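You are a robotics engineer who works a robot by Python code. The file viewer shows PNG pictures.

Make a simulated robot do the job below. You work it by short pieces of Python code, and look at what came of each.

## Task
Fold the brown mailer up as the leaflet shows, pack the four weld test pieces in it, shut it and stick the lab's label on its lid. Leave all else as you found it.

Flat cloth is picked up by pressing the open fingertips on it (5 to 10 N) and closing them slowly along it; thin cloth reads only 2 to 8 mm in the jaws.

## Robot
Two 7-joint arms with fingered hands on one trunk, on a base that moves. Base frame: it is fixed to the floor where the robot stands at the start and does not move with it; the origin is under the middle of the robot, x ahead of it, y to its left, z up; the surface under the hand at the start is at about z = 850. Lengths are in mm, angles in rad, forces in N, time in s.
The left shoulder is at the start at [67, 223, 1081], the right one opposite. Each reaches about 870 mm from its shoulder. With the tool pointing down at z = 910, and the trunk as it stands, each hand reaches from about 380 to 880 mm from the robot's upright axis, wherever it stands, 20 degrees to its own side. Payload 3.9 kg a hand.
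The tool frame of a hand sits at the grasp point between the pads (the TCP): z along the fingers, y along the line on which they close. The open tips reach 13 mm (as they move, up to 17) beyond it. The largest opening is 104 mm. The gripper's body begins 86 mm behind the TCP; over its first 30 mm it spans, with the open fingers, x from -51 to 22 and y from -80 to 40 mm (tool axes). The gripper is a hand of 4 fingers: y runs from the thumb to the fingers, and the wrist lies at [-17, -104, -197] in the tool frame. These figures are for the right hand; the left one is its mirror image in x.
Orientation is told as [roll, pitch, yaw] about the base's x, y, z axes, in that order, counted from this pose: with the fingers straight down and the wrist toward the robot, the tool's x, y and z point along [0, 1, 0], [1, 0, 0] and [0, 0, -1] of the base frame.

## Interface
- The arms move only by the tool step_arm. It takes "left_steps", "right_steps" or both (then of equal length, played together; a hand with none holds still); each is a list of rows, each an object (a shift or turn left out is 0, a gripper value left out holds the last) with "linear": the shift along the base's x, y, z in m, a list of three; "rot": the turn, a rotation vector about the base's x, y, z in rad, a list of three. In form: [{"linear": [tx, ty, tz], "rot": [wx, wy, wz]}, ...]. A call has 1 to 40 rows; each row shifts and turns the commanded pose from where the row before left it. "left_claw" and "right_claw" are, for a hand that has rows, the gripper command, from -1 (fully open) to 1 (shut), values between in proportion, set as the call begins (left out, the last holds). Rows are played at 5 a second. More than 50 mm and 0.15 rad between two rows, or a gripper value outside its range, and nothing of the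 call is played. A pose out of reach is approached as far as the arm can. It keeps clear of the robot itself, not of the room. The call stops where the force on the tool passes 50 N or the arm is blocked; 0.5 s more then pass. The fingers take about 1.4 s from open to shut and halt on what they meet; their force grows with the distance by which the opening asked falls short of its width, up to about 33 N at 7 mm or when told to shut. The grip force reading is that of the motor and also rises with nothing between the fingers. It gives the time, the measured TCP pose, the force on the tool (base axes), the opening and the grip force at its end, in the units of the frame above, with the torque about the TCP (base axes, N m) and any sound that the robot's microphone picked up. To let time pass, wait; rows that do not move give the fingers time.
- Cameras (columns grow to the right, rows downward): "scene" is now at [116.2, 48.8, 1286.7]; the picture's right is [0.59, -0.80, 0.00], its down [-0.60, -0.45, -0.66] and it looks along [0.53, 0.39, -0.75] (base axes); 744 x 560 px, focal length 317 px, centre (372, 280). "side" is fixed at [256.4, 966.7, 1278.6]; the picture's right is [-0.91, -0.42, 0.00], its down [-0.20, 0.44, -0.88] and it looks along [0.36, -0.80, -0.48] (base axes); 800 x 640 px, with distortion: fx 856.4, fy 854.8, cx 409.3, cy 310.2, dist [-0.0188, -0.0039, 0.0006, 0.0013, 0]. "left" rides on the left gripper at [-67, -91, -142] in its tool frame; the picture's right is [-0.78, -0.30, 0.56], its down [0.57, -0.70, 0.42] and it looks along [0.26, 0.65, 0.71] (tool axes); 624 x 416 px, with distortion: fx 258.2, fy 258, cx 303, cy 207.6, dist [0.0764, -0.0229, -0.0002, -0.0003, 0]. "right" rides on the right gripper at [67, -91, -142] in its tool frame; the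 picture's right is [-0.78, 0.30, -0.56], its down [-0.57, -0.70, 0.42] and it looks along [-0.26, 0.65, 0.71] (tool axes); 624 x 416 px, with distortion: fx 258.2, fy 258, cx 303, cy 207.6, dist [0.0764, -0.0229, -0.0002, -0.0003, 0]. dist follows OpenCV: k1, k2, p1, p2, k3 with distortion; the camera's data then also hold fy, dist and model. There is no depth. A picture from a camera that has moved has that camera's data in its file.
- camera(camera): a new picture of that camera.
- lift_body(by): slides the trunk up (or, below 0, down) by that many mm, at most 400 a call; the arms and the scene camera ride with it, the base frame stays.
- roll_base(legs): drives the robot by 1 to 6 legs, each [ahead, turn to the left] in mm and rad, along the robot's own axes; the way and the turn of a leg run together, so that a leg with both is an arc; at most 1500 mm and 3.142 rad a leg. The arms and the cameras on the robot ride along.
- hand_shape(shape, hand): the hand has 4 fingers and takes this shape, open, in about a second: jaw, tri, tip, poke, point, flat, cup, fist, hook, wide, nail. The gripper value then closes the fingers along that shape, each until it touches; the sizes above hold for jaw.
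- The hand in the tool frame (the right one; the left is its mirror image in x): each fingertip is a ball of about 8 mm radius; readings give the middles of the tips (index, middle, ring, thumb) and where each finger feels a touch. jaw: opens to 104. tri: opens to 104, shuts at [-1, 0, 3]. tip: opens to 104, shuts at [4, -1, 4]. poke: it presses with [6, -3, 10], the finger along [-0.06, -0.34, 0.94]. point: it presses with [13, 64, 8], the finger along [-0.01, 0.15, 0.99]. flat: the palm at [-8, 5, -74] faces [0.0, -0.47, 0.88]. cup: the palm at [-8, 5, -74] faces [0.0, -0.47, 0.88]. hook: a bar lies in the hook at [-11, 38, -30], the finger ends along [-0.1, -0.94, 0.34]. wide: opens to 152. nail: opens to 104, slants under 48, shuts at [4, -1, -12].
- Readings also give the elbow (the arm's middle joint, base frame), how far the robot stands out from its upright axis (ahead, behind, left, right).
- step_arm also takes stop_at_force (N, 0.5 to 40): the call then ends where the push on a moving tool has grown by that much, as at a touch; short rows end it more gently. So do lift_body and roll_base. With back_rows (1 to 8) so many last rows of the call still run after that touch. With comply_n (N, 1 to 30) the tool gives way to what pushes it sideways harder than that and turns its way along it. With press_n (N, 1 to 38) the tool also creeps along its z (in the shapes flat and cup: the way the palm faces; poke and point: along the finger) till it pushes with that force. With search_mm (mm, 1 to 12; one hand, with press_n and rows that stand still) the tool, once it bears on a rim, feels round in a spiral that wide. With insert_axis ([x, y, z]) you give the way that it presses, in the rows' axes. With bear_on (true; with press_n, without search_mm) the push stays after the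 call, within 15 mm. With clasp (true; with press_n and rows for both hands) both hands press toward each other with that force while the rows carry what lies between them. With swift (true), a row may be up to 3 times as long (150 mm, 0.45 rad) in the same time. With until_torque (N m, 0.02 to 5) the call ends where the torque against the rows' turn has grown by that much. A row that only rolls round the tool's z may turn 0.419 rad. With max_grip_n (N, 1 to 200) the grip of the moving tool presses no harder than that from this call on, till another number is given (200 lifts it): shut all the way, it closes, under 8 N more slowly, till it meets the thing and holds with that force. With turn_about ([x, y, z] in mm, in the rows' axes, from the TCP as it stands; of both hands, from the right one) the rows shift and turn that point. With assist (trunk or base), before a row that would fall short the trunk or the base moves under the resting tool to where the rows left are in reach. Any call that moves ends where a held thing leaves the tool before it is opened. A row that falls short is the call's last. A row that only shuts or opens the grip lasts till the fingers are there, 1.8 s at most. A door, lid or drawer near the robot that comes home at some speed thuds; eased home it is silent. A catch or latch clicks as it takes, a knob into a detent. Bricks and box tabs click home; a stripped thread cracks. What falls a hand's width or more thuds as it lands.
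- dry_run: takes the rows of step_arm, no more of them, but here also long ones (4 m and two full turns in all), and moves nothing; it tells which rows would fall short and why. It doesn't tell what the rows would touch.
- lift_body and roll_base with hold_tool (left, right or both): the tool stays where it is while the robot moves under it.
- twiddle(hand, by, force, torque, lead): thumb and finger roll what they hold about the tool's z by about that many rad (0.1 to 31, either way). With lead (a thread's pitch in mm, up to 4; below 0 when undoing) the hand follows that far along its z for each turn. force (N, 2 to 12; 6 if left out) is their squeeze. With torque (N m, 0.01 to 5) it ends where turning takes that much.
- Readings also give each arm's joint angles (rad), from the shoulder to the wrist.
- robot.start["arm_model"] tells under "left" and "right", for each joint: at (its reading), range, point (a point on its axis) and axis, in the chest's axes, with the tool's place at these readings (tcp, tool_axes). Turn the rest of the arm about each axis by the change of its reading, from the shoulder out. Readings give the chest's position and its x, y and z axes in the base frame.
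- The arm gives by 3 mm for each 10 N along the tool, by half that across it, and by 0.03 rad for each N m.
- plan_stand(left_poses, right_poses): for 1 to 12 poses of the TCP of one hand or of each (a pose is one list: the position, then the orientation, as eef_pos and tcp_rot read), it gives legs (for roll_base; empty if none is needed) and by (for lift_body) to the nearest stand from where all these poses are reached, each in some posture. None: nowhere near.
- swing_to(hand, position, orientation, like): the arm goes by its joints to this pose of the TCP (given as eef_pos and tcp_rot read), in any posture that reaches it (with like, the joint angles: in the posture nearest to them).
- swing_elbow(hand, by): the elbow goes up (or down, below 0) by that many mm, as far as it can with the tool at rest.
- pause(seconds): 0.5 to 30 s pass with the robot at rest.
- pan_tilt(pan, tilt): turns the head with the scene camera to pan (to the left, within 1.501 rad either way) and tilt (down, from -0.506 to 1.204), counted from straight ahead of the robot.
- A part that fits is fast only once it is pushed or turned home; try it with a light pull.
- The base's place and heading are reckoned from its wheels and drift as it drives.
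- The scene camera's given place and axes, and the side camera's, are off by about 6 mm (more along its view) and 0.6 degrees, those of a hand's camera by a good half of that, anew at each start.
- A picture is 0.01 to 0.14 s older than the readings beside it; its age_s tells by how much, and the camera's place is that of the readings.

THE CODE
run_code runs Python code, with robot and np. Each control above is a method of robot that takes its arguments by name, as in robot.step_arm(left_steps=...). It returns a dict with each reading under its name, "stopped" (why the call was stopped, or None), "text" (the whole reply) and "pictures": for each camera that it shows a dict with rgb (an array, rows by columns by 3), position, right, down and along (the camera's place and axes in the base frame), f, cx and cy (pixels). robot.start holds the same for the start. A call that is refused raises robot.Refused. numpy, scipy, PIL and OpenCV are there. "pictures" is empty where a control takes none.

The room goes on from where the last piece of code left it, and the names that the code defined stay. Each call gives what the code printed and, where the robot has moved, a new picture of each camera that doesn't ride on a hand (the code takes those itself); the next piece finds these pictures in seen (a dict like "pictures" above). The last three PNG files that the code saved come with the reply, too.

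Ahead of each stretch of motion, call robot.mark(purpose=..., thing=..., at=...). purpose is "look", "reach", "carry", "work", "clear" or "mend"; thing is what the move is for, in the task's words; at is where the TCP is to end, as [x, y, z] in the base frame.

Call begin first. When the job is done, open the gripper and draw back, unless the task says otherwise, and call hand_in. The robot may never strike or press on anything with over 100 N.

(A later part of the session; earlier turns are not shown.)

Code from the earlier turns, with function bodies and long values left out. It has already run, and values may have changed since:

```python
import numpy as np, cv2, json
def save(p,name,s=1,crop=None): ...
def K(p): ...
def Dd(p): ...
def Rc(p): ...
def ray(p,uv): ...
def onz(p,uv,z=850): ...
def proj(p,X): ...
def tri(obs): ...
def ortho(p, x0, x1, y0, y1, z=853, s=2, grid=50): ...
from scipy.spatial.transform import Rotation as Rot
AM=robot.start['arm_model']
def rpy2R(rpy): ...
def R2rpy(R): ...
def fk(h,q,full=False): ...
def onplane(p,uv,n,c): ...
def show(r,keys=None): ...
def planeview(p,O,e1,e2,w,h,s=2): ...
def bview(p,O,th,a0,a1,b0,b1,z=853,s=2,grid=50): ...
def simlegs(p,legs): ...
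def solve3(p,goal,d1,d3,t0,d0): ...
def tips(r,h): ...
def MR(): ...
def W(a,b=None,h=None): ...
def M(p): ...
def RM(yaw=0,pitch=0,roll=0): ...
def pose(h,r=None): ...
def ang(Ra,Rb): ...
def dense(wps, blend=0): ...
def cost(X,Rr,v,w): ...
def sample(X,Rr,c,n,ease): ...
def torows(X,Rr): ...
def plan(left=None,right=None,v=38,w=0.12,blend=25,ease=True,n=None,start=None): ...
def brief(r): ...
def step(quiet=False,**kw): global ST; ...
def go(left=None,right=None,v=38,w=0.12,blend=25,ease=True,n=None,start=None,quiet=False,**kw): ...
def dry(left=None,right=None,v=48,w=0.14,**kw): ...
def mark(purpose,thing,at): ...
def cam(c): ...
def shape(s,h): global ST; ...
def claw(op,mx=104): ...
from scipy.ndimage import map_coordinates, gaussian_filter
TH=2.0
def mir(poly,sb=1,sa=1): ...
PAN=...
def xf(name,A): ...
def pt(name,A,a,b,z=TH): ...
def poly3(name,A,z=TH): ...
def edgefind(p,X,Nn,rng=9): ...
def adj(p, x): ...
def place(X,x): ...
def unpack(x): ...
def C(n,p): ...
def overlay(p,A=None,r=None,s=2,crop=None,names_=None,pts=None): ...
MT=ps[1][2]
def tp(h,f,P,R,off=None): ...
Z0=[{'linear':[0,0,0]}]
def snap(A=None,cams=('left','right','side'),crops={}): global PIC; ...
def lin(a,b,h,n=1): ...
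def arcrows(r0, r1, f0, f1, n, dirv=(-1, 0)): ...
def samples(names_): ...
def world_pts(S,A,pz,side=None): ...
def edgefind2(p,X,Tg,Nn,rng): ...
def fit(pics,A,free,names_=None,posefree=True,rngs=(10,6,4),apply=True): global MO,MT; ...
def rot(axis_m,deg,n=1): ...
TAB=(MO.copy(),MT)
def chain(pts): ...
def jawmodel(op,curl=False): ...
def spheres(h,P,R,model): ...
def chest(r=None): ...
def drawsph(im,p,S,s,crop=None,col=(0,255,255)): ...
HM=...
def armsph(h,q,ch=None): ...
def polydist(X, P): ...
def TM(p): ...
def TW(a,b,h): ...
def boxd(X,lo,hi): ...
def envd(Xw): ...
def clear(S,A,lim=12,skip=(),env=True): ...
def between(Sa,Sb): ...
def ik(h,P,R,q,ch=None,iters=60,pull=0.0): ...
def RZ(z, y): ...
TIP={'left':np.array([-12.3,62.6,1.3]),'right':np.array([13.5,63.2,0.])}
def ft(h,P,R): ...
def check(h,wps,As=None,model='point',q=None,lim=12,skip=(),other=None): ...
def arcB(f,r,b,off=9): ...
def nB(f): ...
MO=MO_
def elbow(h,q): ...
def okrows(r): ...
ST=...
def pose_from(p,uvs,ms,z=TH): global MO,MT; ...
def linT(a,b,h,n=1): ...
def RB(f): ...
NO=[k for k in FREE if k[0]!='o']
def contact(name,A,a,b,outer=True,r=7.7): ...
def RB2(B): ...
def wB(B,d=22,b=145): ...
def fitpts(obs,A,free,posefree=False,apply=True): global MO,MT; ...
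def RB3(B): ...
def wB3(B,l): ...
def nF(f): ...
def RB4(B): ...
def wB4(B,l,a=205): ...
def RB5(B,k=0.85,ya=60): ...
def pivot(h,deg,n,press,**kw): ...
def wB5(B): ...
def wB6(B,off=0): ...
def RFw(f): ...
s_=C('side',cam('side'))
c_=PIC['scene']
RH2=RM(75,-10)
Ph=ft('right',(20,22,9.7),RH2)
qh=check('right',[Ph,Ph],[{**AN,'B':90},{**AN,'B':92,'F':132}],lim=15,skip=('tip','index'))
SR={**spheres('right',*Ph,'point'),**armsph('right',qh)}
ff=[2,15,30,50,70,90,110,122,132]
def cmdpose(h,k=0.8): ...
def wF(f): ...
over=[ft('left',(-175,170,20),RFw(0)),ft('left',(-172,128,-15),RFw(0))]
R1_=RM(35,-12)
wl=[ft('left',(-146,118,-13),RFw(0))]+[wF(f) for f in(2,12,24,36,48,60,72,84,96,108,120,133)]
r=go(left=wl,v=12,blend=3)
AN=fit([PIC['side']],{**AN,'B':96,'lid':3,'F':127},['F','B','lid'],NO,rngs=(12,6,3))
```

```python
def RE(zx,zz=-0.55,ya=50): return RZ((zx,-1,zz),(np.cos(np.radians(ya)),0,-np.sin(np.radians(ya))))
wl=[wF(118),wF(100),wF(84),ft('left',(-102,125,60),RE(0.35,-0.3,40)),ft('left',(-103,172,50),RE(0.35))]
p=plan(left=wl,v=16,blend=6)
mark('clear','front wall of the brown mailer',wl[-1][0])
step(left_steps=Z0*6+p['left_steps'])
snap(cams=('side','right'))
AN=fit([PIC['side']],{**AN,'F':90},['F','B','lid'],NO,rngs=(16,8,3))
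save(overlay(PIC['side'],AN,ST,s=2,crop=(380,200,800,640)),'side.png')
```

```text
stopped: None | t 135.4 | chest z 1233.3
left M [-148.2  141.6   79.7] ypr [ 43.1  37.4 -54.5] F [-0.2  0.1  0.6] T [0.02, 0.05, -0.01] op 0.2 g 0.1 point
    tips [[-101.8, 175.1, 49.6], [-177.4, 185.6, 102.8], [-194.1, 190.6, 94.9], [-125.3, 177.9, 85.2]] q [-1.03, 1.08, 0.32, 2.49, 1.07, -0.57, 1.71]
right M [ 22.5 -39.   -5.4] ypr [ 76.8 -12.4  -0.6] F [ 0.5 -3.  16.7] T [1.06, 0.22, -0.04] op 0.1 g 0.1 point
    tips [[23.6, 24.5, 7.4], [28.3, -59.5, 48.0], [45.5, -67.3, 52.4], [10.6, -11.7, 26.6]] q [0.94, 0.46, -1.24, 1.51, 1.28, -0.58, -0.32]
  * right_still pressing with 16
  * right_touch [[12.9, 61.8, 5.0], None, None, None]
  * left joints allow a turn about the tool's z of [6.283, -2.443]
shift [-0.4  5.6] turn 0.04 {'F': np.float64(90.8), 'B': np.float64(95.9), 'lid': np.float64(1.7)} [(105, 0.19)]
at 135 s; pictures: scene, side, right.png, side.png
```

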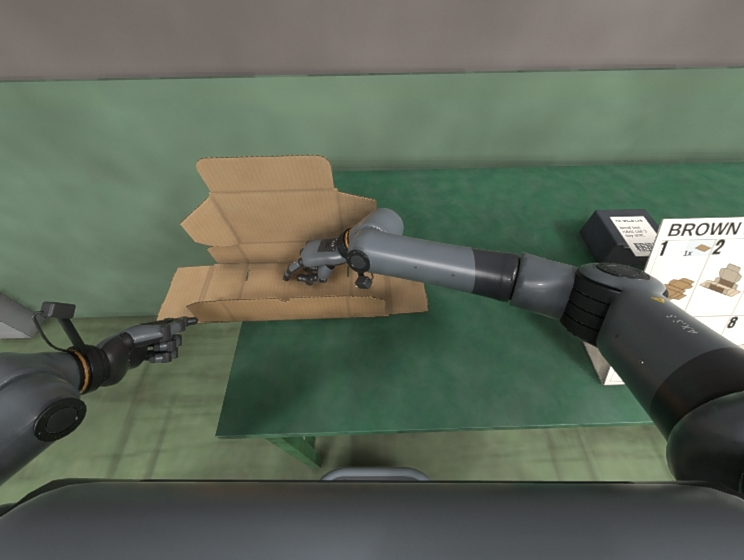

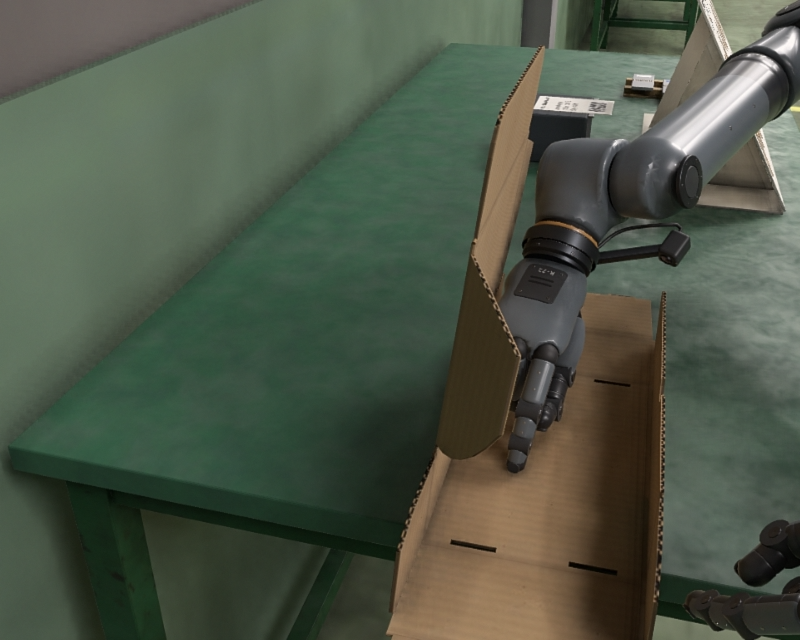

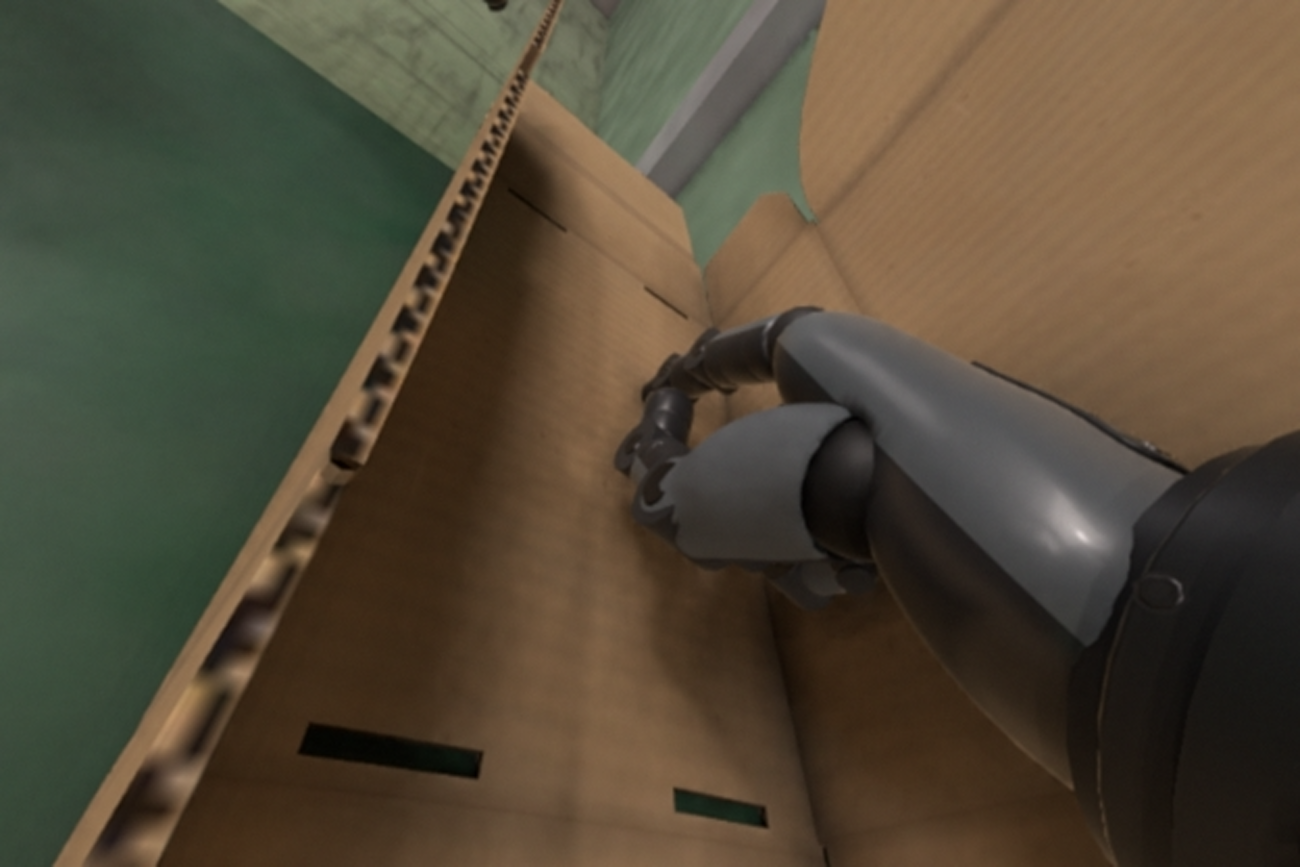

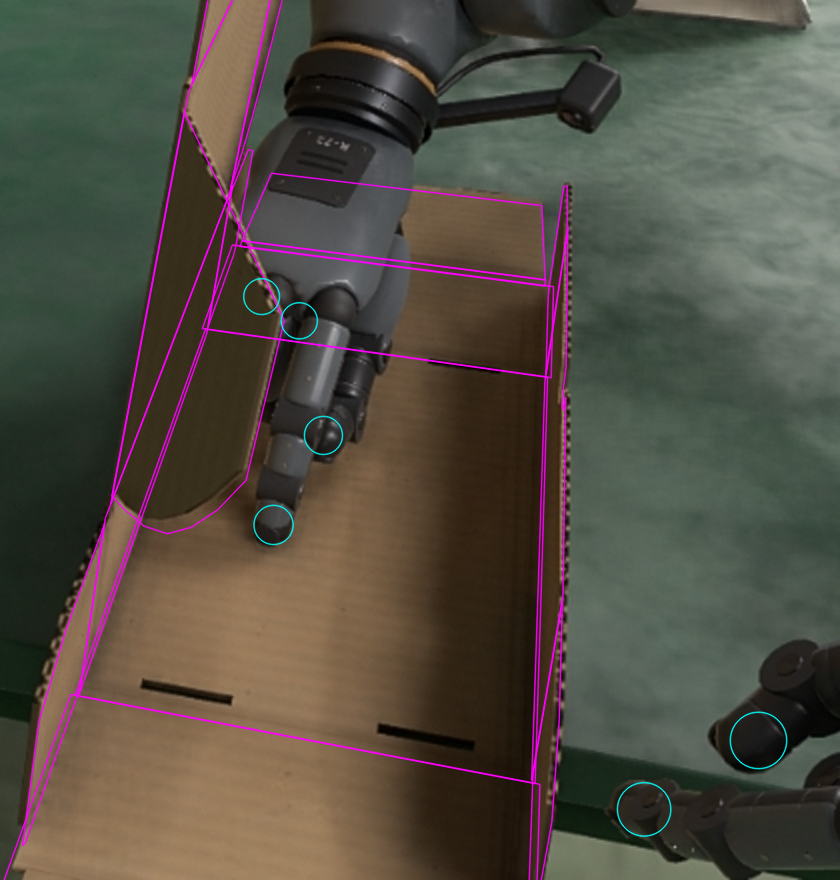

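```python
def slots(p,which=((1,1),(-1,1),(1,-1),(-1,-1)),win=9):
    g=p['rgb'][...,0].astype(float);uvs=[];ms=[]
    for sa,sb in which:
        c=np.array([40.5*sa,115*sb]);best=None
        aa,bb=np.meshgrid(np.arange(-13,13.1,2),[-0.8,0,0.8]);ring=np.array([(a,b) for a in range(-14,15,4) for b in(-4.5,4.5)]+[(a,0) for a in(-18.5,-17.5,17.5,18.5)])
        inner=np.r_[np.c_[aa.ravel(),bb.ravel()],[(-14.5,0),(14.5,0)]*3]
        for da in np.arange(-win,win+.1,.5):
            for db in np.arange(-win,win+.1,.5):
                uv=proj(p,W(np.c_[np.r_[inner,ring]+c+[da,db],np.full(len(inner)+len(ring),TH)]))
                v=map_coordinates(g,uv.T[::-1],order=1,mode='nearest');sc_=1-v[:len(inner)].mean()/(v[len(inner):].mean()+1)
                if best is None or sc_>best[0]: best=(sc_,da,db)
        print((sa,sb),np.round(best,2).tolist(),end=' ')
        if best[0]>0.35: uvs.append(proj(p,W(c[0]+best[1],c[1]+best[2],TH))[0]);ms.append(c)
    print();return uvs,ms
u_,m_=slots(PIC['side'],((1,1),(-1,1),(-1,-1)));pose_from(PIC['side'],u_,m_)
AN=fit([PIC['side']],AN,['F','B','lid','dL'],NO,rngs=(5,3),posefree=False)
print(TM(MO),np.degrees(MT-TAB[1]))
SR={**spheres('right',*pose('right'),'point'),**armsph('right',ST['right_joint angles'])}
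def wEF(e): return ft('left',contact('eFL',{**AN,'eFL':e},-122,178),RE(np.interp(e,[0,90],[0.35,0.1]),-0.5,50))
es=[0,20,45,70,95,115,128]
check('left',[wEF(e) for e in es],[{**AN,'eFL':e} for e in es],other=SR,lim=10)
def wEB(e): return ft('left',contact('eBL',{**AN,'eBL':e},118,178),RE(np.interp(e,[0,90],[-0.25,0.0]),np.interp(e,[0,90],[-0.3,-0.45]),55))
A2={**AN,'eFL':86}
check('left',[wEB(e) for e in es],[{**A2,'eBL':e} for e in es],other=SR,lim=10)
```

```text
(1, 1) [0.81, -0.5, -5.5] (-1, 1) [0.91, -0.5, -5.5] (-1, -1) [0.75, 0.0, -5.0] 
shift [-0. -0.] turn -0.00 {'F': np.float64(91.0), 'B': np.float64(95.0), 'lid': np.float64(2.8), 'dL': np.float64(38.1)} [(113, 0.23)]
[-46.6 161.4   0. ] -0.3053649022733634
0 ikerr 0 [-0.98, 1.13, 0.32, 2.43, 1.18, -0.56, 1.69] [('tip', 'eFL', -1), ('index', 'eFL', 3)] (178, 'tip', 'index')
1 ikerr 0 [-0.89, 1.22, 0.29, 2.37, 1.28, -0.56, 1.63] [('tip', 'eFL', 0), ('index', 'eFL', 5)] (166, 'tip', 'index')
2 ikerr 0 [-0.76, 1.3, 0.22, 2.3, 1.37, -0.57, 1.59] [('tip', 'eFL', 0), ('index', 'eFL', 7)] (146, 'tip', 'tip')
3 ikerr 0 [-0.62, 1.36, 0.12, 2.27, 1.41, -0.58, 1.58] [('tip', 'eFL', 0), ('index', 'eFL', 8)] (122, 'tip', 'index')
4 ikerr 0 [-0.51, 1.39, 0.02, 2.27, 1.4, -0.59, 1.6] [('tip', 'eFL', 1), ('middle', 'F', 8), ('index', 'eFL', 8), ('middle', 'eFL', 9), ('thumb', 'eFL', 10)] (97, 'tip', 'index')
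5 ikerr 0 [-0.48, 1.38, -0.04, 2.31, 1.28, -0.58, 1.71] [('middle', 'F', -9), ('middle', 'eFL', -9), ('tip', 'eFL', 1), ('thumb', 'eFL', 3), ('ring', 'F', 4), ('ring', 'eFL', 4), ('index', 'eFL', 7)] (79, 'tip', 'index')
6 ikerr 0 [-0.48, 1.37, -0.07, 2.34, 1.21, -0.59, 1.77] [('middle', 'F', -11), ('middle', 'eFL', -11), ('ring', 'F', -4), ('ring', 'eFL', -4), ('thumb', 'eFL', 0), ('tip', 'eFL', 1), ('index', 'eFL', 6)] (71, 'tip', 'index')
0 ikerr 1 [0.41, 1.29, -0.51, 1.39, 2.15, -1.21, 0.87] [('tip', 'eBL', 1), ('index', 'eBL', 3)] (153, 'tip', 'tip')
1 ikerr 0 [0.28, 1.39, -0.48, 1.56, 2.17, -1.06, 0.92] [('tip', 'eBL', 1), ('index', 'eBL', 5)] (146, 'tip', 'tip')
2 ikerr 0 [0.14, 1.52, -0.45, 1.77, 2.18, -0.86, 1.0] [('tip', 'eBL', 1), ('index', 'eBL', 7)] (132, 'tip', 'tip')
3 ikerr 0 [0.07, 1.63, -0.47, 1.96, 2.13, -0.65, 1.13] [('tip', 'eBL', 1), ('index', 'eBL', 8)] (112, 'tip', 'tip')
4 ikerr 0 [0.09, 1.69, -0.56, 2.11, 1.94, -0.49, 1.37] [('tip', 'eBL', 1), ('tip', 'eFL', 8), ('index', 'eBL', 8), ('index', 'eFL', 9), ('thumb', 'eFL', 9)] (88, 'tip', 'tip')
5 ikerr 0 [0.14, 1.66, -0.61, 2.15, 1.8, -0.48, 1.5] [('middle', 'eFL', -9), ('tip', 'eBL', 0), ('ring', 'eFL', 1), ('index', 'eFL', 4), ('thumb', 'eFL', 7), ('index', 'eBL', 7)] (68, 'tip', 'index')
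6 ikerr 0 [0.17, 1.62, -0.63, 2.16, 1.71, -0.5, 1.58] [('middle', 'eFL', -12), ('ring', 'eFL', -10), ('tip', 'eBL', 0), ('index', 'eFL', 6), ('index', 'eBL', 6)] (56, 'tip', 'index')
at 135 s; pictures: none, as the robot has not moved
```

```python
import inspect
print({k:{kk:vv.round(0).tolist() for kk,vv in v.items()} for k,v in HM.items() if k=='point'})
brief(ST)
snap(AN)
```

```text
{'point': {'palm': [[12.0, 28.0, -81.0, 12.0], [11.0, 22.0, -85.0, 12.0], [10.0, 15.0, -89.0, 13.0], [9.0, 9.0, -93.0, 13.0], [8.0, 2.0, -98.0, 14.0], [7.0, -4.0, -102.0, 14.0], [7.0, -10.0, -106.0, 14.0], [6.0, -17.0, -110.0, 15.0], [5.0, -23.0, -114.0, 15.0], [4.0, -29.0, -118.0, 15.0], [3.0, -36.0, -123.0, 16.0], [2.0, -42.0, -127.0, 16.0], [1.0, -49.0, -131.0, 17.0], [0.0, -55.0, -135.0, 17.0], [-11.0, 31.0, -82.0, 12.0], [-11.0, 25.0, -86.0, 12.0], [-11.0, 19.0, -90.0, 13.0], [-12.0, 13.0, -93.0, 13.0], [-12.0, 6.0, -97.0, 13.0], [-12.0, 0.0, -101.0, 14.0], [-12.0, -6.0, -105.0, 14.0], [-12.0, -12.0, -108.0, 14.0], [-12.0, -18.0, -112.0, 15.0], [-13.0, -24.0, -116.0, 15.0], [-13.0, -30.0, -120.0, 16.0], [-13.0, -37.0, -124.0, 16.0], [-13.0, -43.0, -127.0, 16.0], [-13.0, -49.0, -131.0, 17.0], [-14.0, -55.0, -135.0, 17.0], [-31.0, 27.0, -86.0, 12.0], [-31.0, 21.0, -90.0, 12.0], [-30.0, 14.0, -94.0, 13.0], [-30.0, 8.0, -97.0, 13.0], [-29.0, 2.0, -101.0, 14.0], [-29.0, -5.0, -105.0, 14.0], [-29.0, -11.0, -109.0, 14.0], [-28.0, -17.0, -112.0, 15.0], [-28.0, -23.0, -116.0, 15.0], [-27.0, -30.0, -120.0, 15.0], [-27.0, -36.0, -124.0, 16.0], [-26.0, -42.0, -127.0, 16.0], [-26.0, -49.0, -131.0, 17.0], [-26.0, -55.0, -135.0, 17.0]], 'wrist': [[-17.0, -66.0, -147.0, 34.0], [-17.0, -79.0, -164.0, 38.0], [-17.0, -91.0, -180.0, 41.0], [-17.0, -104.0, -197.0, 45.0]], 'cam': [[10.0, -75.0, -150.0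, 8.0], [15.0, -77.0, -150.0, 8.0], [19.0, -79.0, -150.0, 8.0], [24.0, -80.0, -150.0, 8.0], [28.0, -82.0, -150.0, 8.0], [33.0, -84.0, -150.0, 8.0], [38.0, -86.0, -150.0, 8.0], [42.0, -87.0, -150.0, 8.0], [47.0, -89.0, -150.0, 8.0], [52.0, -91.0, -150.0, 8.0], [56.0, -93.0, -150.0, 8.0], [61.0, -94.0, -150.0, 8.0], [65.0, -96.0, -150.0, 8.0], [70.0, -98.0, -150.0, 8.0], [71.0, -98.0, -150.0, 18.0]], 'middle': [[-11.0, 31.0, -82.0, 11.0], [-11.0, 31.0, -75.0, 11.0], [-11.0, 31.0, -68.0, 11.0], [-11.0, 31.0, -61.0, 11.0], [-12.0, 30.0, -55.0, 11.0], [-12.0, 30.0, -48.0, 11.0], [-12.0, 30.0, -41.0, 11.0], [-12.0, 30.0, -34.0, 12.0], [-12.0, 30.0, -34.0, 12.0], [-12.0, 24.0, -34.0, 11.0], [-12.0, 18.0, -34.0, 11.0], [-12.0, 12.0, -34.0, 10.0], [-12.0, 6.0, -34.0, 10.0], [-12.0, 6.0, -34.0, 10.0], [-12.0, 3.0, -39.0, 10.0], [-12.0, -0.0, -44.0, 9.0], [-11.0, -4.0, -49.0, 8.0], [-11.0, -7.0, -54.0, 8.0]], 'ring': [[-31.0, 27.0, -86.0, 11.0], [-31.0, 27.0, -78.0, 11.0], [-31.0, 27.0, -71.0, 11.0], [-31.0, 28.0, -64.0, 11.0], [-31.0, 28.0, -56.0, 11.0], [-31.0, 28.0, -48.0, 11.0], [-31.0, 28.0, -41.0, 12.0], [-31.0, 28.0, -41.0, 12.0], [-31.0, 22.0, -41.0, 11.0], [-30.0, 16.0, -42.0, 11.0], [-30.0, 10.0, -42.0, 10.0], [-30.0, 4.0, -42.0, 10.0], [-30.0, 4.0, -42.0, 10.0], [-30.0, 0.0, -46.0, 10.0], [-30.0, -3.0, -50.0, 9.0], [-30.0, -6.0, -55.0, 8.0], [-30.0, -10.0, -59.0, 8.0]], 'index': [[12.0, 28.0, -81.0, 11.0], [12.0, 31.0, -75.0, 11.0], [12.0, 35.0, -70.0, 11.0], [12.0, 38.0, -64.0, 11.0], [13.0, 42.0, -58.0, 11.0], [13.0, 45.0, -52.0, 11.0], [13.0, 49.0, -47.0, 11.0], [13.0, 52.0, -41.0, 10.0], [13.0, 52.0, -41.0, 10.0], [13.0, 54.0, -35.0, 10.0], [13.0, 56.0, -28.0, 10.0], [13.0, 58.0, -22.0, 9.0], [13.0, 60.0, -16.0, 9.0], [13.0, 60.0, -16.0, 9.0], [13.0, 62.0, -8.0, 8.0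]], 'tip': [[13.0, 63.0, 0.0, 8.0]], 'thumb': [[8.0, -38.0, -110.0, 19.0], [9.0, -35.0, -102.0, 18.0], [10.0, -32.0, -94.0, 18.0], [11.0, -29.0, -86.0, 17.0], [11.0, -26.0, -78.0, 16.0], [12.0, -23.0, -70.0, 15.0], [13.0, -20.0, -62.0, 15.0], [14.0, -17.0, -54.0, 14.0], [14.0, -17.0, -54.0, 14.0], [15.0, -12.0, -49.0, 13.0], [16.0, -7.0, -44.0, 13.0], [16.0, -2.0, -40.0, 12.0], [17.0, 3.0, -35.0, 12.0], [18.0, 8.0, -30.0, 11.0], [18.0, 8.0, -30.0, 11.0], [18.0, 14.0, -29.0, 11.0], [18.0, 20.0, -28.0, 10.0], [19.0, 25.0, -28.0, 10.0], [19.0, 31.0, -27.0, 10.0]]}}
stopped: None | t 135.4 | chest z 1233.3
left M [-147.2  141.6   79.7] ypr [ 43.   37.4 -54.5] F [-0.2  0.1  0.6] T [0.02, 0.05, -0.01] op 0.2 g 0.1 point
    tips [[-100.6, 175.0, 49.6], [-176.3, 185.7, 102.8], [-193.0, 190.7, 94.9], [-124.2, 177.8, 85.2]] q [-1.03, 1.08, 0.32, 2.49, 1.07, -0.57, 1.71]
right M [ 23.1 -39.4  -5.4] ypr [ 76.7 -12.4  -0.6] F [ 0.5 -3.  16.7] T [1.06, 0.22, -0.04] op 0.1 g 0.1 point
    tips [[24.4, 24.1, 7.4], [28.9, -59.9, 48.0], [46.1, -67.8, 52.4], [11.3, -12.0, 26.6]] q [0.94, 0.46, -1.24, 1.51, 1.28, -0.58, -0.32]
  * right_still pressing with 16
  * right_touch [[12.9, 61.8, 5.0], None, None, None]
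  * left joints allow a turn about the tool's z of [6.283, -2.443]
at 135 s; pictures: left.png, right.png, side.png
```

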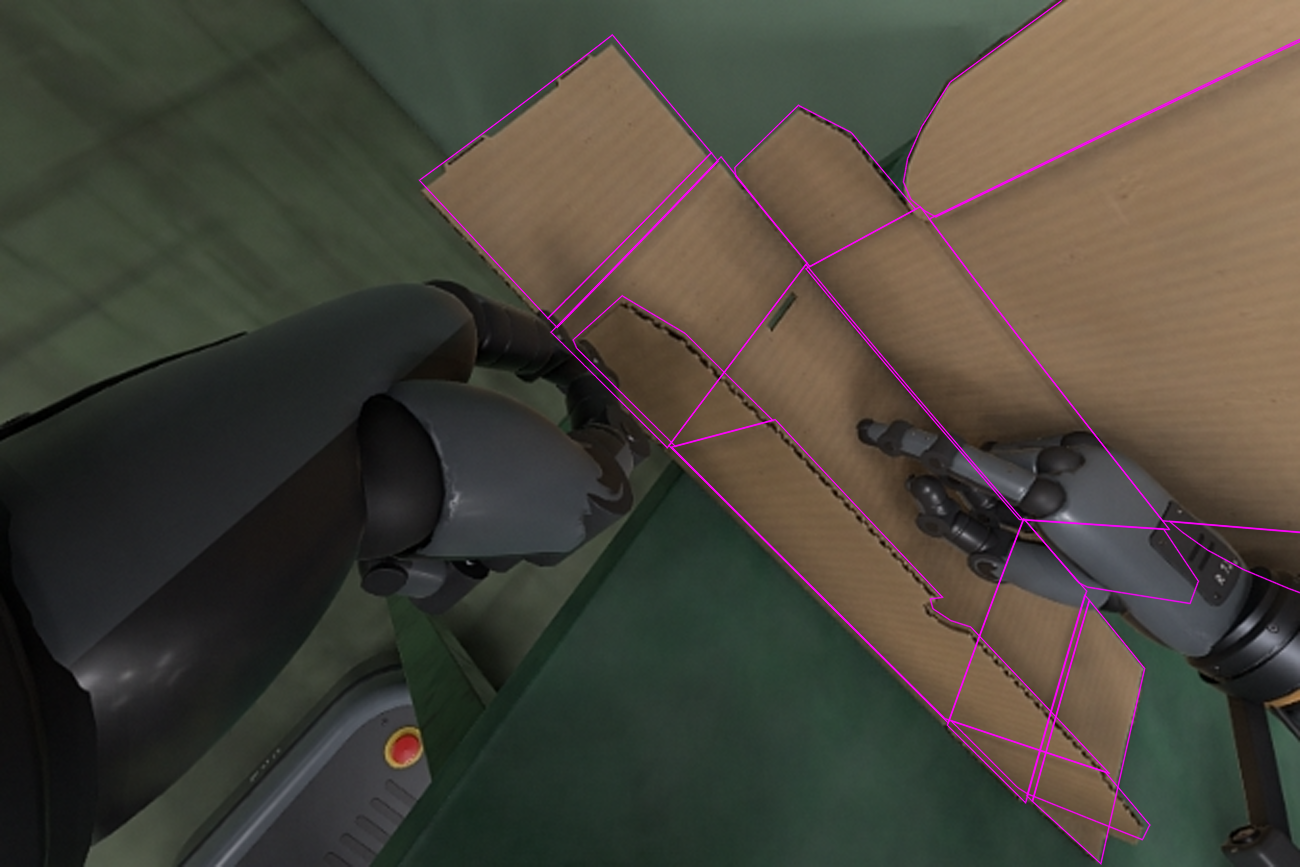

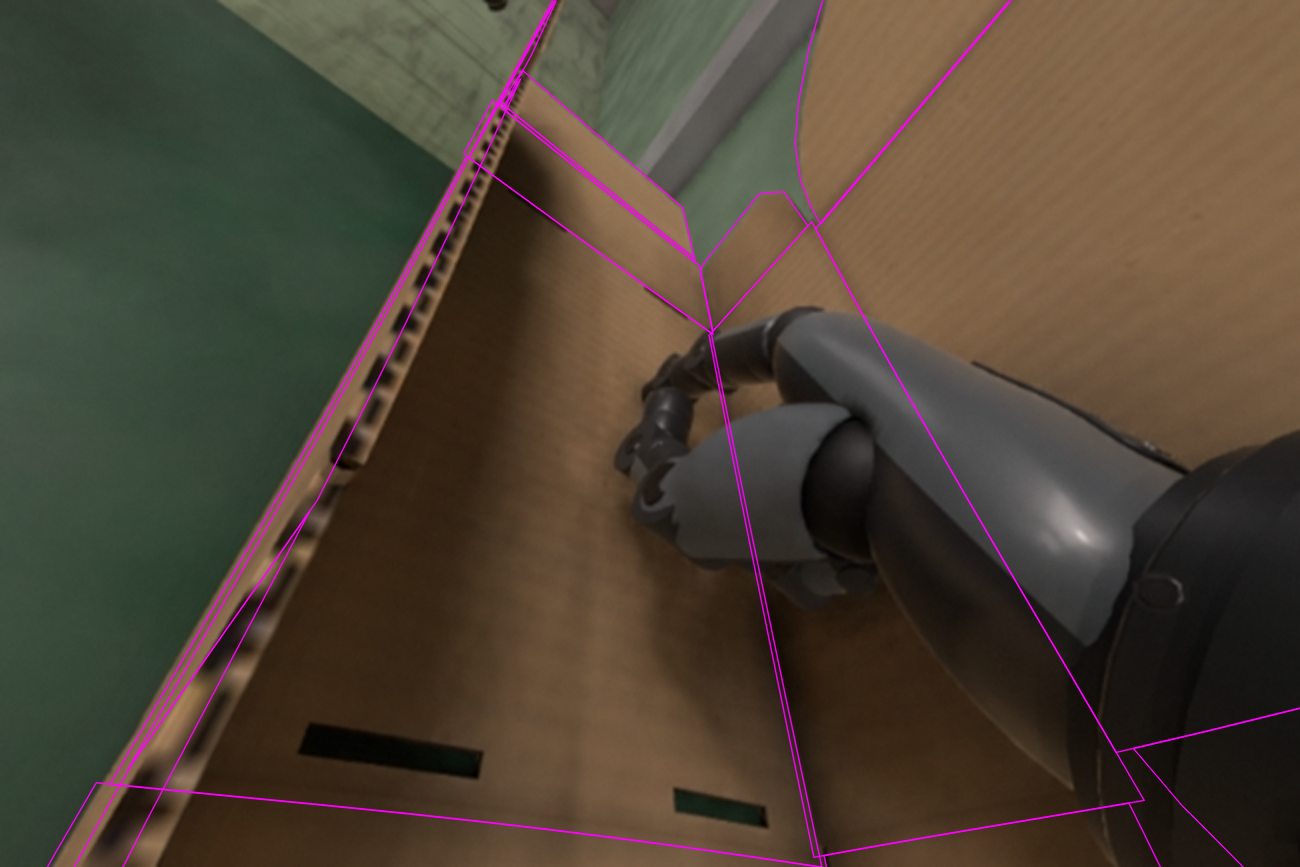

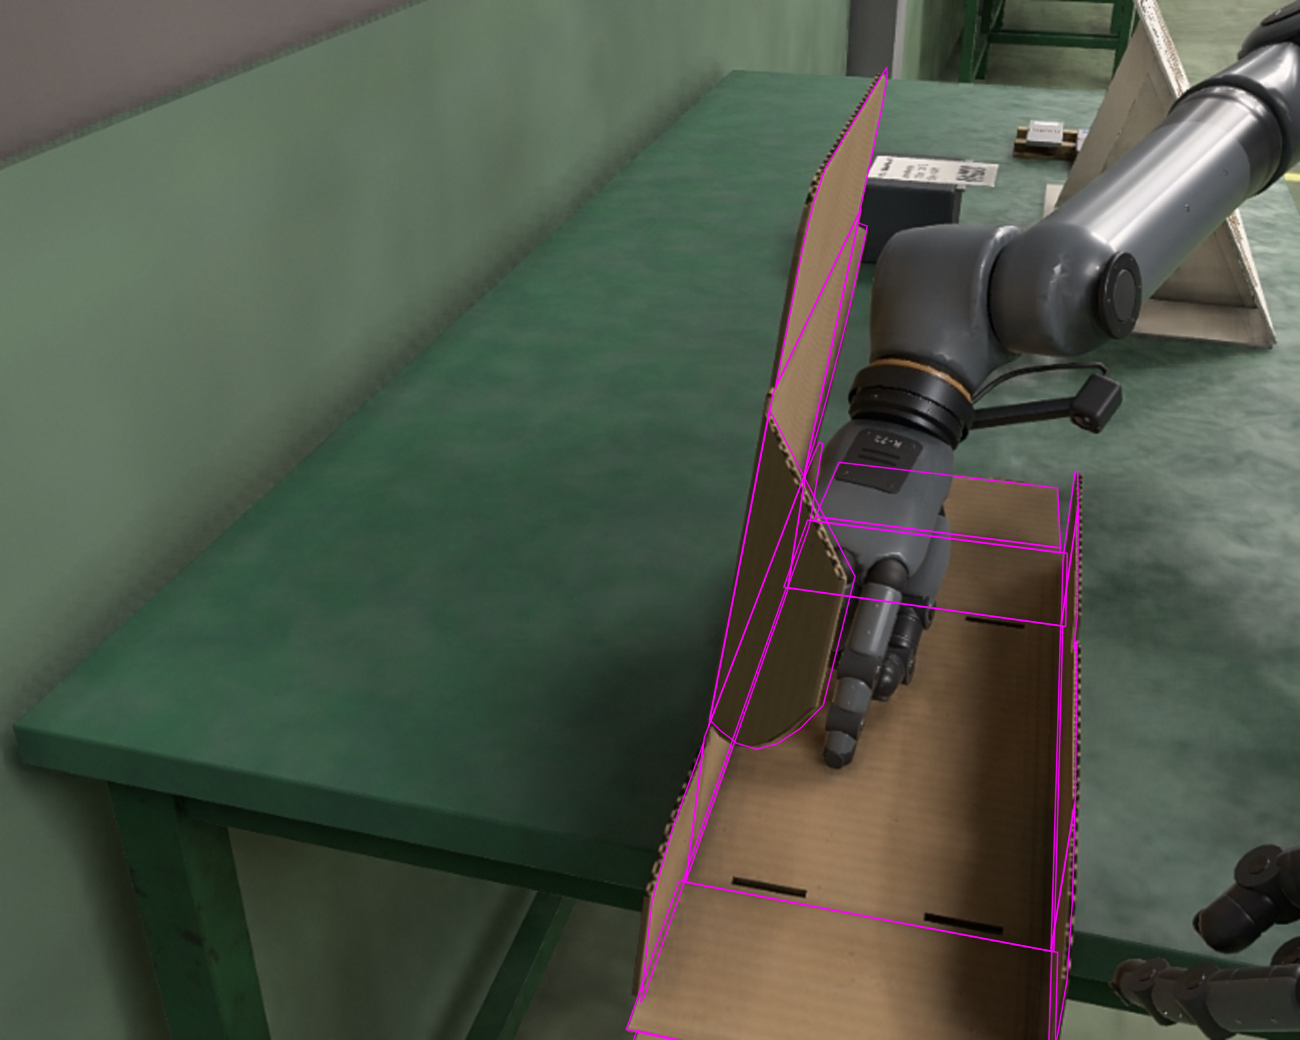

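```python
from scipy.optimize import minimize
import time
def dists(S,A,env=True,names=None):
    Xs=np.vstack(list(S.values()));lab=np.concatenate([[k]*len(v) for k,v in S.items()]);D={}
    if A is not None:
        Xm=M(Xs[:,:3])
        for n in (names or PAN):
            R_,t_=xf(n,A);L_=(Xm-t_)@R_
            D[n]=np.hypot(polydist(L_[:,:2],PAN[n][3]),L_[:,2]-TH/2)-TH/2-Xs[:,3]
    if env: D.update({k:v-Xs[:,3] for k,v in envd(Xs[:,:3]).items()})
    return D,lab
def pen(S,A,lim=8,skip=(),soft={},other=None,names=None):
    D,lab=dists(S,A,True,names);c=0
    for n,d in D.items():
        if d.min()>lim+8: continue
        for k in S:
            if k in skip or (k,n) in skip: continue
            L=soft.get((k,n),lim+(8 if k in('fore','upper','wrist','cam') else 0))
            c+=max(0,L-d[lab==k].min())**2
    if other: c+=max(0,20-between(S,other)[0])**2
    return c
def optR(h,P,A,R0,q0,off=None,model='point',lim=8,skip=('tip',),soft={},other=None,wr=60,wq=20,names=None,ch=None,extra=None):
    off=TIP[h] if off is None else np.array(off,float);rg=np.array(AM[h]['range'])
    def f(x,full=False):
        R=Rot.from_rotvec(x).as_matrix()@R0;T=W(P)-R@off
        q,e=ik(h,T,R,q0,ch=ch,iters=25);S={**spheres(h,T,R,model),**armsph(h,q,ch)}
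        mg=np.minimum(q-rg[:,0],rg[:,1]-q)
        c=pen(S,A,lim,skip,soft,other,names)+wr*x@x+wq*((q-q0)**2).sum()+max(0,e-1)**2+300*(np.maximum(0,.15-mg)**2).sum()+(extra(R) if extra else 0)
        return (T,R,q,c) if full else c
    r=minimize(f,np.zeros(3),method='Nelder-Mead',options=dict(initial_simplex=np.r_[np.zeros((1,3)),np.eye(3)*.15],xatol=.01,fatol=.05,maxfev=120))
    return f(r.x,True)
def Rdesc(R):
    m=MR().T@R;return 'z',m[:,2].round(2).tolist(),'y',m[:,1].round(2).tolist()
t=time.time()
q=np.array(ST['left_joint angles']);R=pose('left')[1]
oth=spheres('right',*pose('right'),'point')
for e in (0,45,90,110,127):
    A={**AN,'eFL':e};P=contact('eFL',A,-126,178)
    T,R,q,c=optR('left',P,A,R,q,soft={('index','eFL'):1},other=oth)
    print(e,P.round(0),Rdesc(R),q.round(2),round(c,1),clear({**spheres('left',T,R,'point'),**armsph('left',q)},A,10))
print(time.time()-t, AM['left']['range'])
```

```text
0 [-84. 178.  51.] ('z', [0.3, -0.85, -0.44], 'y', [0.6, 0.52, -0.61]) [-1.   1.1  0.3  2.4  1.2 -0.5  1.7] 2.1 [('tip', 'eFL', -1), ('index', 'eFL', 3)]
45 [-40. 167.  50.] ('z', [0.29, -0.87, -0.41], 'y', [0.63, 0.49, -0.6]) [-0.8  1.2  0.2  2.3  1.2 -0.5  1.7] 1.6 [('tip', 'eFL', 0), ('index', 'eFL', 7)]
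90 [-16. 127.  49.] ('z', [0.25, -0.9, -0.36], 'y', [0.66, 0.43, -0.61]) [-0.6  1.2  0.   2.3  1.2 -0.5  1.7] 1.5 [('tip', 'eFL', 1), ('middle', 'F', 8), ('middle', 'eFL', 8), ('index', 'eFL', 8)]
110 [-17. 106.  49.] ('z', [-0.05, -0.89, -0.45], 'y', [0.56, 0.35, -0.75]) [-0.3  1.5 -0.1  2.2  1.6 -0.8  1.6] 18.8 [('tip', 'eFL', 1), ('middle', 'eFL', 7), ('middle', 'F', 8), ('index', 'eFL', 8)]
127 [-23.  90.  50.] ('z', [-0.27, -0.86, -0.43], 'y', [0.51, 0.24, -0.82]) [ 0.   1.4 -0.2  2.1  1.8 -1.1  1.4] 9.3 [('tip', 'eFL', 1), ('middle', 'eFL', 7), ('ring', 'F', 8), ('ring', 'eFL', 8), ('index', 'eFL', 8)]
5.167394161224365 [[-1.15192, 2.96706], [-0.40143, 2.56563], [-2.56563, 2.56563], [0.03491, 2.51327], [-2.86234, 2.86234], [-2.00713, 2.00713], [-3.00197, 3.00197]]
at 135 s; pictures: none, as the robot has not moved
```

```python
def optpath(h,items,R,q,**kw):
    out=[]
    for P,A in items:
        T,R,q,c=optR(h,P,A,R,q,**kw);out.append((T,R))
        md=kw.get('model','point')
        print(np.round(P).tolist(),*Rdesc(R),q.round(2).tolist(),round(c,1),[x for x in clear({**spheres(h,T,R,md),**armsph(h,q,kw.get('ch'))},A,8) if x[0] not in kw.get('skip',('tip',))])
    return out,R,q
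q=np.array(ST['left_joint angles']);R=pose('left')[1]
it=[(contact('eFL',{**AN,'eFL':e},-126,178),{**AN,'eFL':e}) for e in (0,25,50,75,95,112,127)]
# turn the hand gradually: blend from the present orientation to the end orientation
Rend=RZ((-0.27,-0.86,-0.43),(0.51,0.24,-0.82));from scipy.spatial.transform import Slerp
def slerp(Ra,Rb,t): return Rot.from_rotvec(Rot.from_matrix(Rb@Ra.T).as_rotvec()*t).as_matrix()@Ra
PF=[ft('left',P,slerp(R,Rend,t)) for (P,A),t in zip(it,(0.05,0.15,0.3,0.45,0.62,0.82,1))]
q1=check('left',PF,[A for P,A in it],lim=8,other=oth)
A1={**AN,'eFL':86}
itb=[((-5,135,48),A1),((70,208,45),A1),((95,200,45),A1)]+[(contact('eBL',{**A1,'eBL':e},122,178),{**A1,'eBL':e}) for e in (0,30,60,90,110,127)]
PB,R2,q2=optpath('left',itb,Rend,q1,soft={('index','eBL'):1},other=oth)
```

```text
0 ikerr 0 [-0.98, 1.16, 0.34, 2.44, 1.17, -0.58, 1.68] [('tip', 'eFL', -1), ('index', 'eFL', 2)] (178, 'tip', 'index')
1 ikerr 0 [-0.86, 1.27, 0.31, 2.36, 1.3, -0.61, 1.66] [('tip', 'eFL', 0), ('index', 'eFL', 5)] (163, 'tip', 'tip')
2 ikerr 0 [-0.7, 1.39, 0.23, 2.28, 1.46, -0.65, 1.62] [('tip', 'eFL', 0), ('index', 'eFL', 7)] (143, 'tip', 'index')
3 ikerr 0 [-0.51, 1.48, 0.09, 2.23, 1.58, -0.7, 1.59] [('tip', 'eFL', 0), ('index', 'eFL', 8)] (118, 'tip', 'index')
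4 ikerr 0 [-0.31, 1.51, -0.05, 2.19, 1.68, -0.79, 1.53] [('tip', 'eFL', 1), ('index', 'eFL', 8)] (98, 'tip', 'index')
5 ikerr 0 [-0.12, 1.48, -0.16, 2.14, 1.76, -0.93, 1.47] [('tip', 'eFL', 1), ('index', 'eFL', 8)] (82, 'tip', 'index')
6 ikerr 0 [0.0, 1.44, -0.23, 2.09, 1.81, -1.06, 1.43] [('tip', 'eFL', 1), ('ring', 'F', 7), ('middle', 'eFL', 7), ('index', 'eFL', 8)] (72, 'tip', 'index')
[-5, 135, 48] z [-0.23, -0.85, -0.47] y [0.51, 0.3, -0.8] [0.0, 1.45, -0.21, 2.0, 1.82, -1.09, 1.37] 0.5 []
[70, 208, 45] z [-0.08, -0.85, -0.53] y [0.56, 0.4, -0.72] [0.14, 1.36, -0.28, 1.74, 1.72, -1.07, 1.29] 4.0 []
[95, 200, 45] z [-0.05, -0.85, -0.52] y [0.59, 0.4, -0.71] [0.22, 1.3, -0.32, 1.7, 1.68, -1.06, 1.3] 0.4 []
[81.0, 178.0, 47.0] z [-0.11, -0.85, -0.52] y [0.58, 0.36, -0.73] [0.22, 1.31, -0.33, 1.74, 1.69, -1.1, 1.31] 0.4 [('index', 'eBL', 1)]
[50.0, 174.0, 44.0] z [-0.16, -0.85, -0.51] y [0.55, 0.35, -0.75] [0.15, 1.36, -0.29, 1.81, 1.74, -1.11, 1.31] 0.5 [('index', 'eBL', 6)]
[26.0, 156.0, 42.0] z [-0.2, -0.84, -0.5] y [0.54, 0.33, -0.78] [0.09, 1.39, -0.27, 1.89, 1.76, -1.11, 1.33] 0.4 [('index', 'eBL', 8)]
[13.0, 127.0, 41.0] z [-0.23, -0.85, -0.48] y [0.54, 0.3, -0.79] [0.09, 1.39, -0.29, 1.96, 1.76, -1.1, 1.37] 0.2 [('index', 'eBL', 7)]
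[14.0, 106.0, 41.0] z [-0.3, -0.86, -0.4] y [0.55, 0.19, -0.81] [0.13, 1.32, -0.3, 1.9, 1.83, -1.15, 1.26] 1.5 [('index', 'eBL', 6), ('middle', 'eFL', 8), ('palm', 'dL', 8)]
[20.0, 90.0, 42.0] z [-0.38, -0.55, -0.75] y [0.66, 0.4, -0.63] [0.4, 1.33, -0.58, 2.09, 1.37, -1.3, 1.49] 25.0 [('index', 'eBL', 1), ('ring', 'eFL', 7), ('palm', 'dL', 7)]
at 135 s; pictures: none, as the robot has not moved
```

```python
r=dry(left=PF,v=30,w=0.1,blend=10)
if 'short' not in r['text'] or 'none' in r['text'].lower() or True: pass
print(r['text'][:300])
```

```text
8 rows: every row is in reach
left fingertips at the last pose, as now bent (base frame): [[337.0, 520.0, 899.0], [290.0, 554.0, 972.0], [273.0, 564.0, 969.0], [329.0, 530.0, 939.0]]
every row is in reach
left fingertips at the last pose, as now bent (base frame): [[337.0, 520.0, 899.0], [290.0, 554.0, 972.0], [273.0, 564.0, 969.0], [329.0, 530.0, 939.0]]
at 135 s; pictures: scene, side
```

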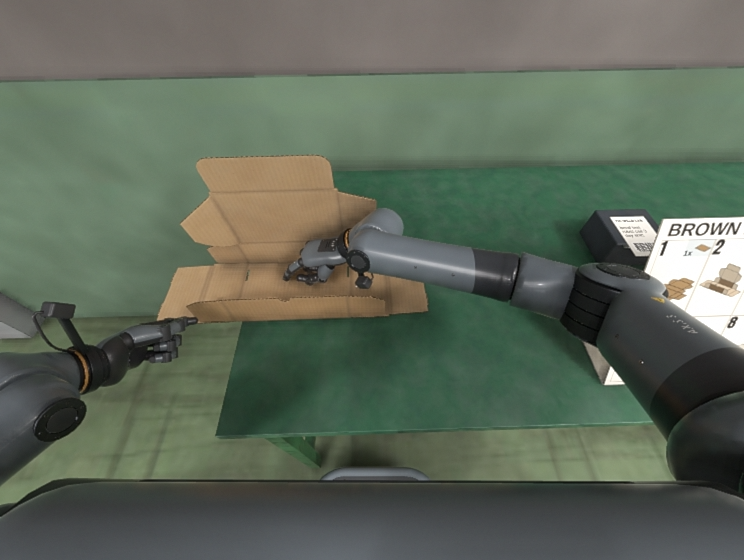

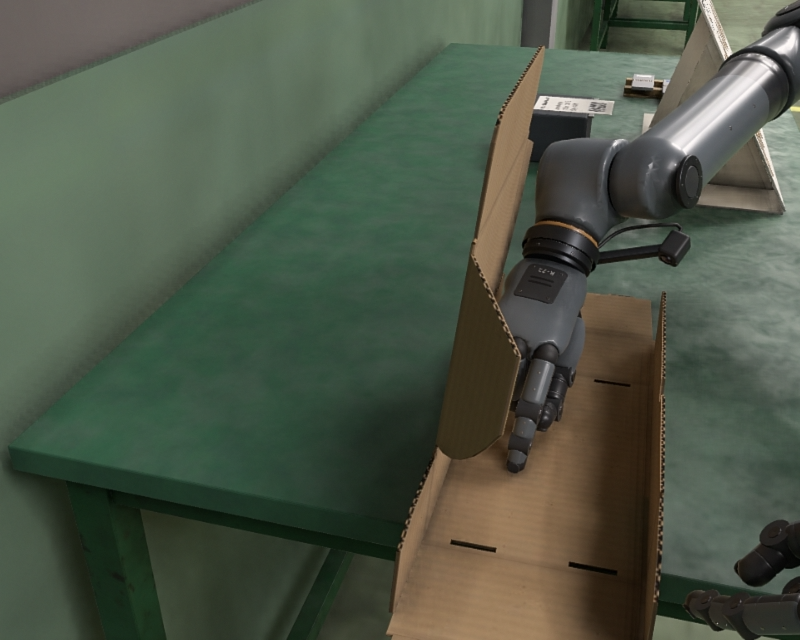

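```python
mark('work','front left ear of the mailer',PF[-1][0])
r=go(left=PF,v=24,w=0.08,blend=10,quiet=True)
r=step(left_steps=Z0*2)
p_hold=C('side',r['pictures']['side']);pl_hold=C('left',cam('left'))
mark('reach','back left ear of the mailer',ft('left',(15,165,48),PB[0][1])[0])
r=go(left=[ft('left',(-9,118,49),Rend),ft('left',(15,165,48),PB[0][1])],v=35,blend=10)
A1={**AN,'eFL':86}
snap(A1,('left','side'),{'side':(380,330,800,640)})
save(overlay(pl_hold,{**AN,'eFL':125},None,s=2),'hold.png')
```

```text
stopped: None | t 138.8 | chest z 1235.9
left M [-62.6  81.7  97.4] ypr [ 25.7  55.3 -41.3] F [ 0.   1.2 -0.2] T [0.08, -0.01, 0.04] op 0.2 g 0.1 point
    tips [[-21.0, 91.3, 51.2], [-60.0, 133.3, 123.0], [-74.4, 145.6, 120.4], [-25.8, 103.6, 90.8]] q [-0.03, 1.34, -0.18, 2.08, 1.74, -1.14, 1.44]
right M [ 23.  -38.9  -5.5] ypr [ 76.7 -12.4  -0.6] F [ 0.7 -1.9 16.5] T [1.06, 0.16, -0.01] op 96.0 g 0.0 point
    tips [[24.3, 24.6, 7.3], [28.7, -59.5, 47.9], [45.9, -67.4, 52.3], [11.2, -11.6, 26.5]] q [0.94, 0.46, -1.25, 1.5, 1.28, -0.58, -0.33]
  * left_mean force [0.23, 0.98, 0.22]
  * left_touch [[-12.0, 59.3, 6.0], None, None, None]
  * right_mean force [1.03, -2.58, 16.8]
  * right_still pressing with 16
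  * right_touch [[13.5, 61.6, 4.8], None, None, None]
  * left joints allow a turn about the tool's z of [2.793, -2.094]
Traceback (most recent call last):
  File "code73", line 4, in <module>
    p_hold=C('side',r['pictures']['side']);pl_hold=C('left',cam('left'))
                    ~~~~~~~~~~~~~^^^^^^^^
KeyError: 'side'
at 139 s; pictures: scene, side
```

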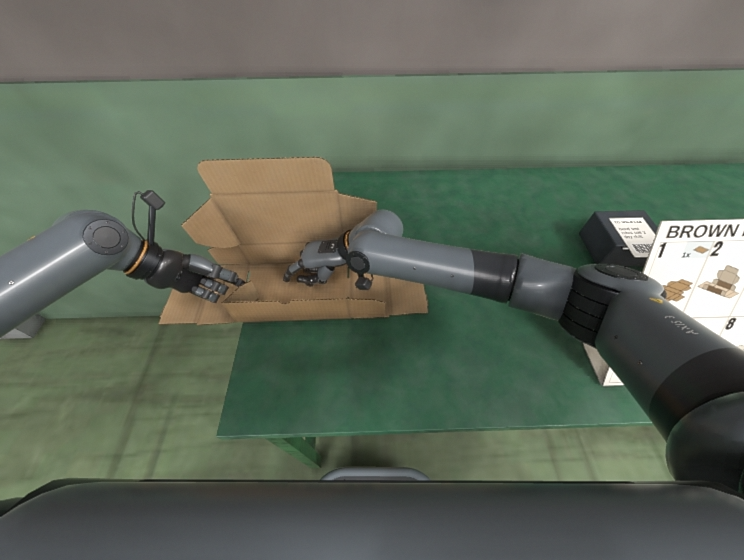

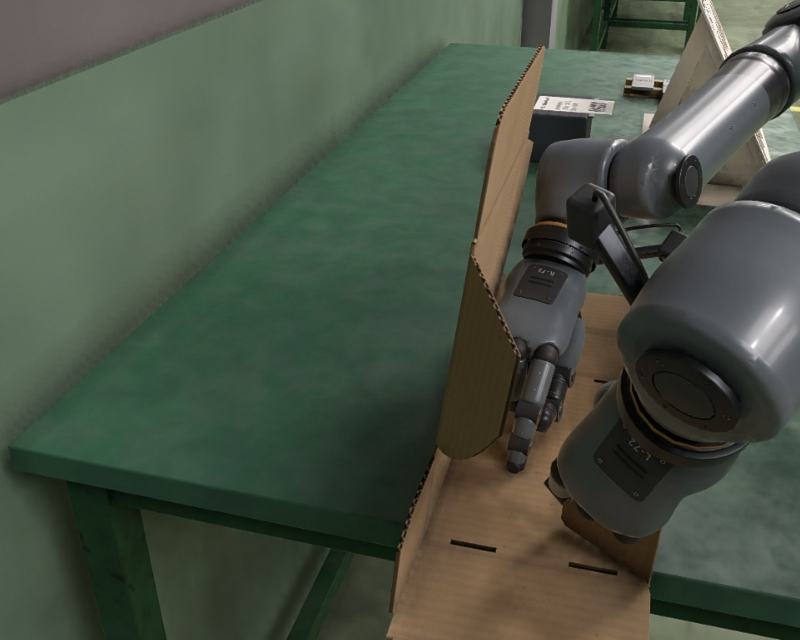

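```python
pl_hold=C('left',cam('left'));pr_hold=C('right',cam('right'))
mark('reach','back left ear of the mailer',ft('left',(15,165,48),PB[0][1])[0])
r=go(left=[ft('left',(-9,118,49),Rend),ft('left',(15,165,48),PB[0][1])],v=35,blend=10)
A1={**AN,'eFL':86}
snap(A1,('left','right'))
save(overlay(pl_hold,{**AN,'eFL':125},None,s=2),'hold.png')
```

```text
stopped: None | t 139.8 | chest z 1235.9
left M [-27.7 152.3  93.7] ypr [ 30.1  53.5 -37.9] F [0.4 0.3 0.6] T [-0.02, -0.04, -0.02] op 0.2 g 0.0 point
    tips [[14.1, 165.2, 48.6], [-27.0, 202.7, 121.7], [-41.7, 214.7, 119.4], [8.4, 175.5, 88.6]] q [0.05, 1.33, -0.18, 1.86, 1.77, -1.23, 1.29]
right M [ 22.8 -39.   -5.6] ypr [ 76.7 -12.4  -0.6] F [ 0.9 -1.9 16. ] T [0.98, 0.15, -0.05] op 96.0 g 0.1 point
    tips [[24.2, 24.5, 7.2], [28.6, -59.6, 47.8], [45.8, -67.4, 52.2], [11.0, -11.7, 26.4]] q [0.94, 0.46, -1.25, 1.5, 1.28, -0.58, -0.33]
  * right_still pressing with 16
  * right_touch [[12.7, 62.5, 5.0], None, None, None]
  * left joints allow a turn about the tool's z of [2.443, -1.745]
at 140 s; pictures: scene, side, left.png, right.png, hold.png
```

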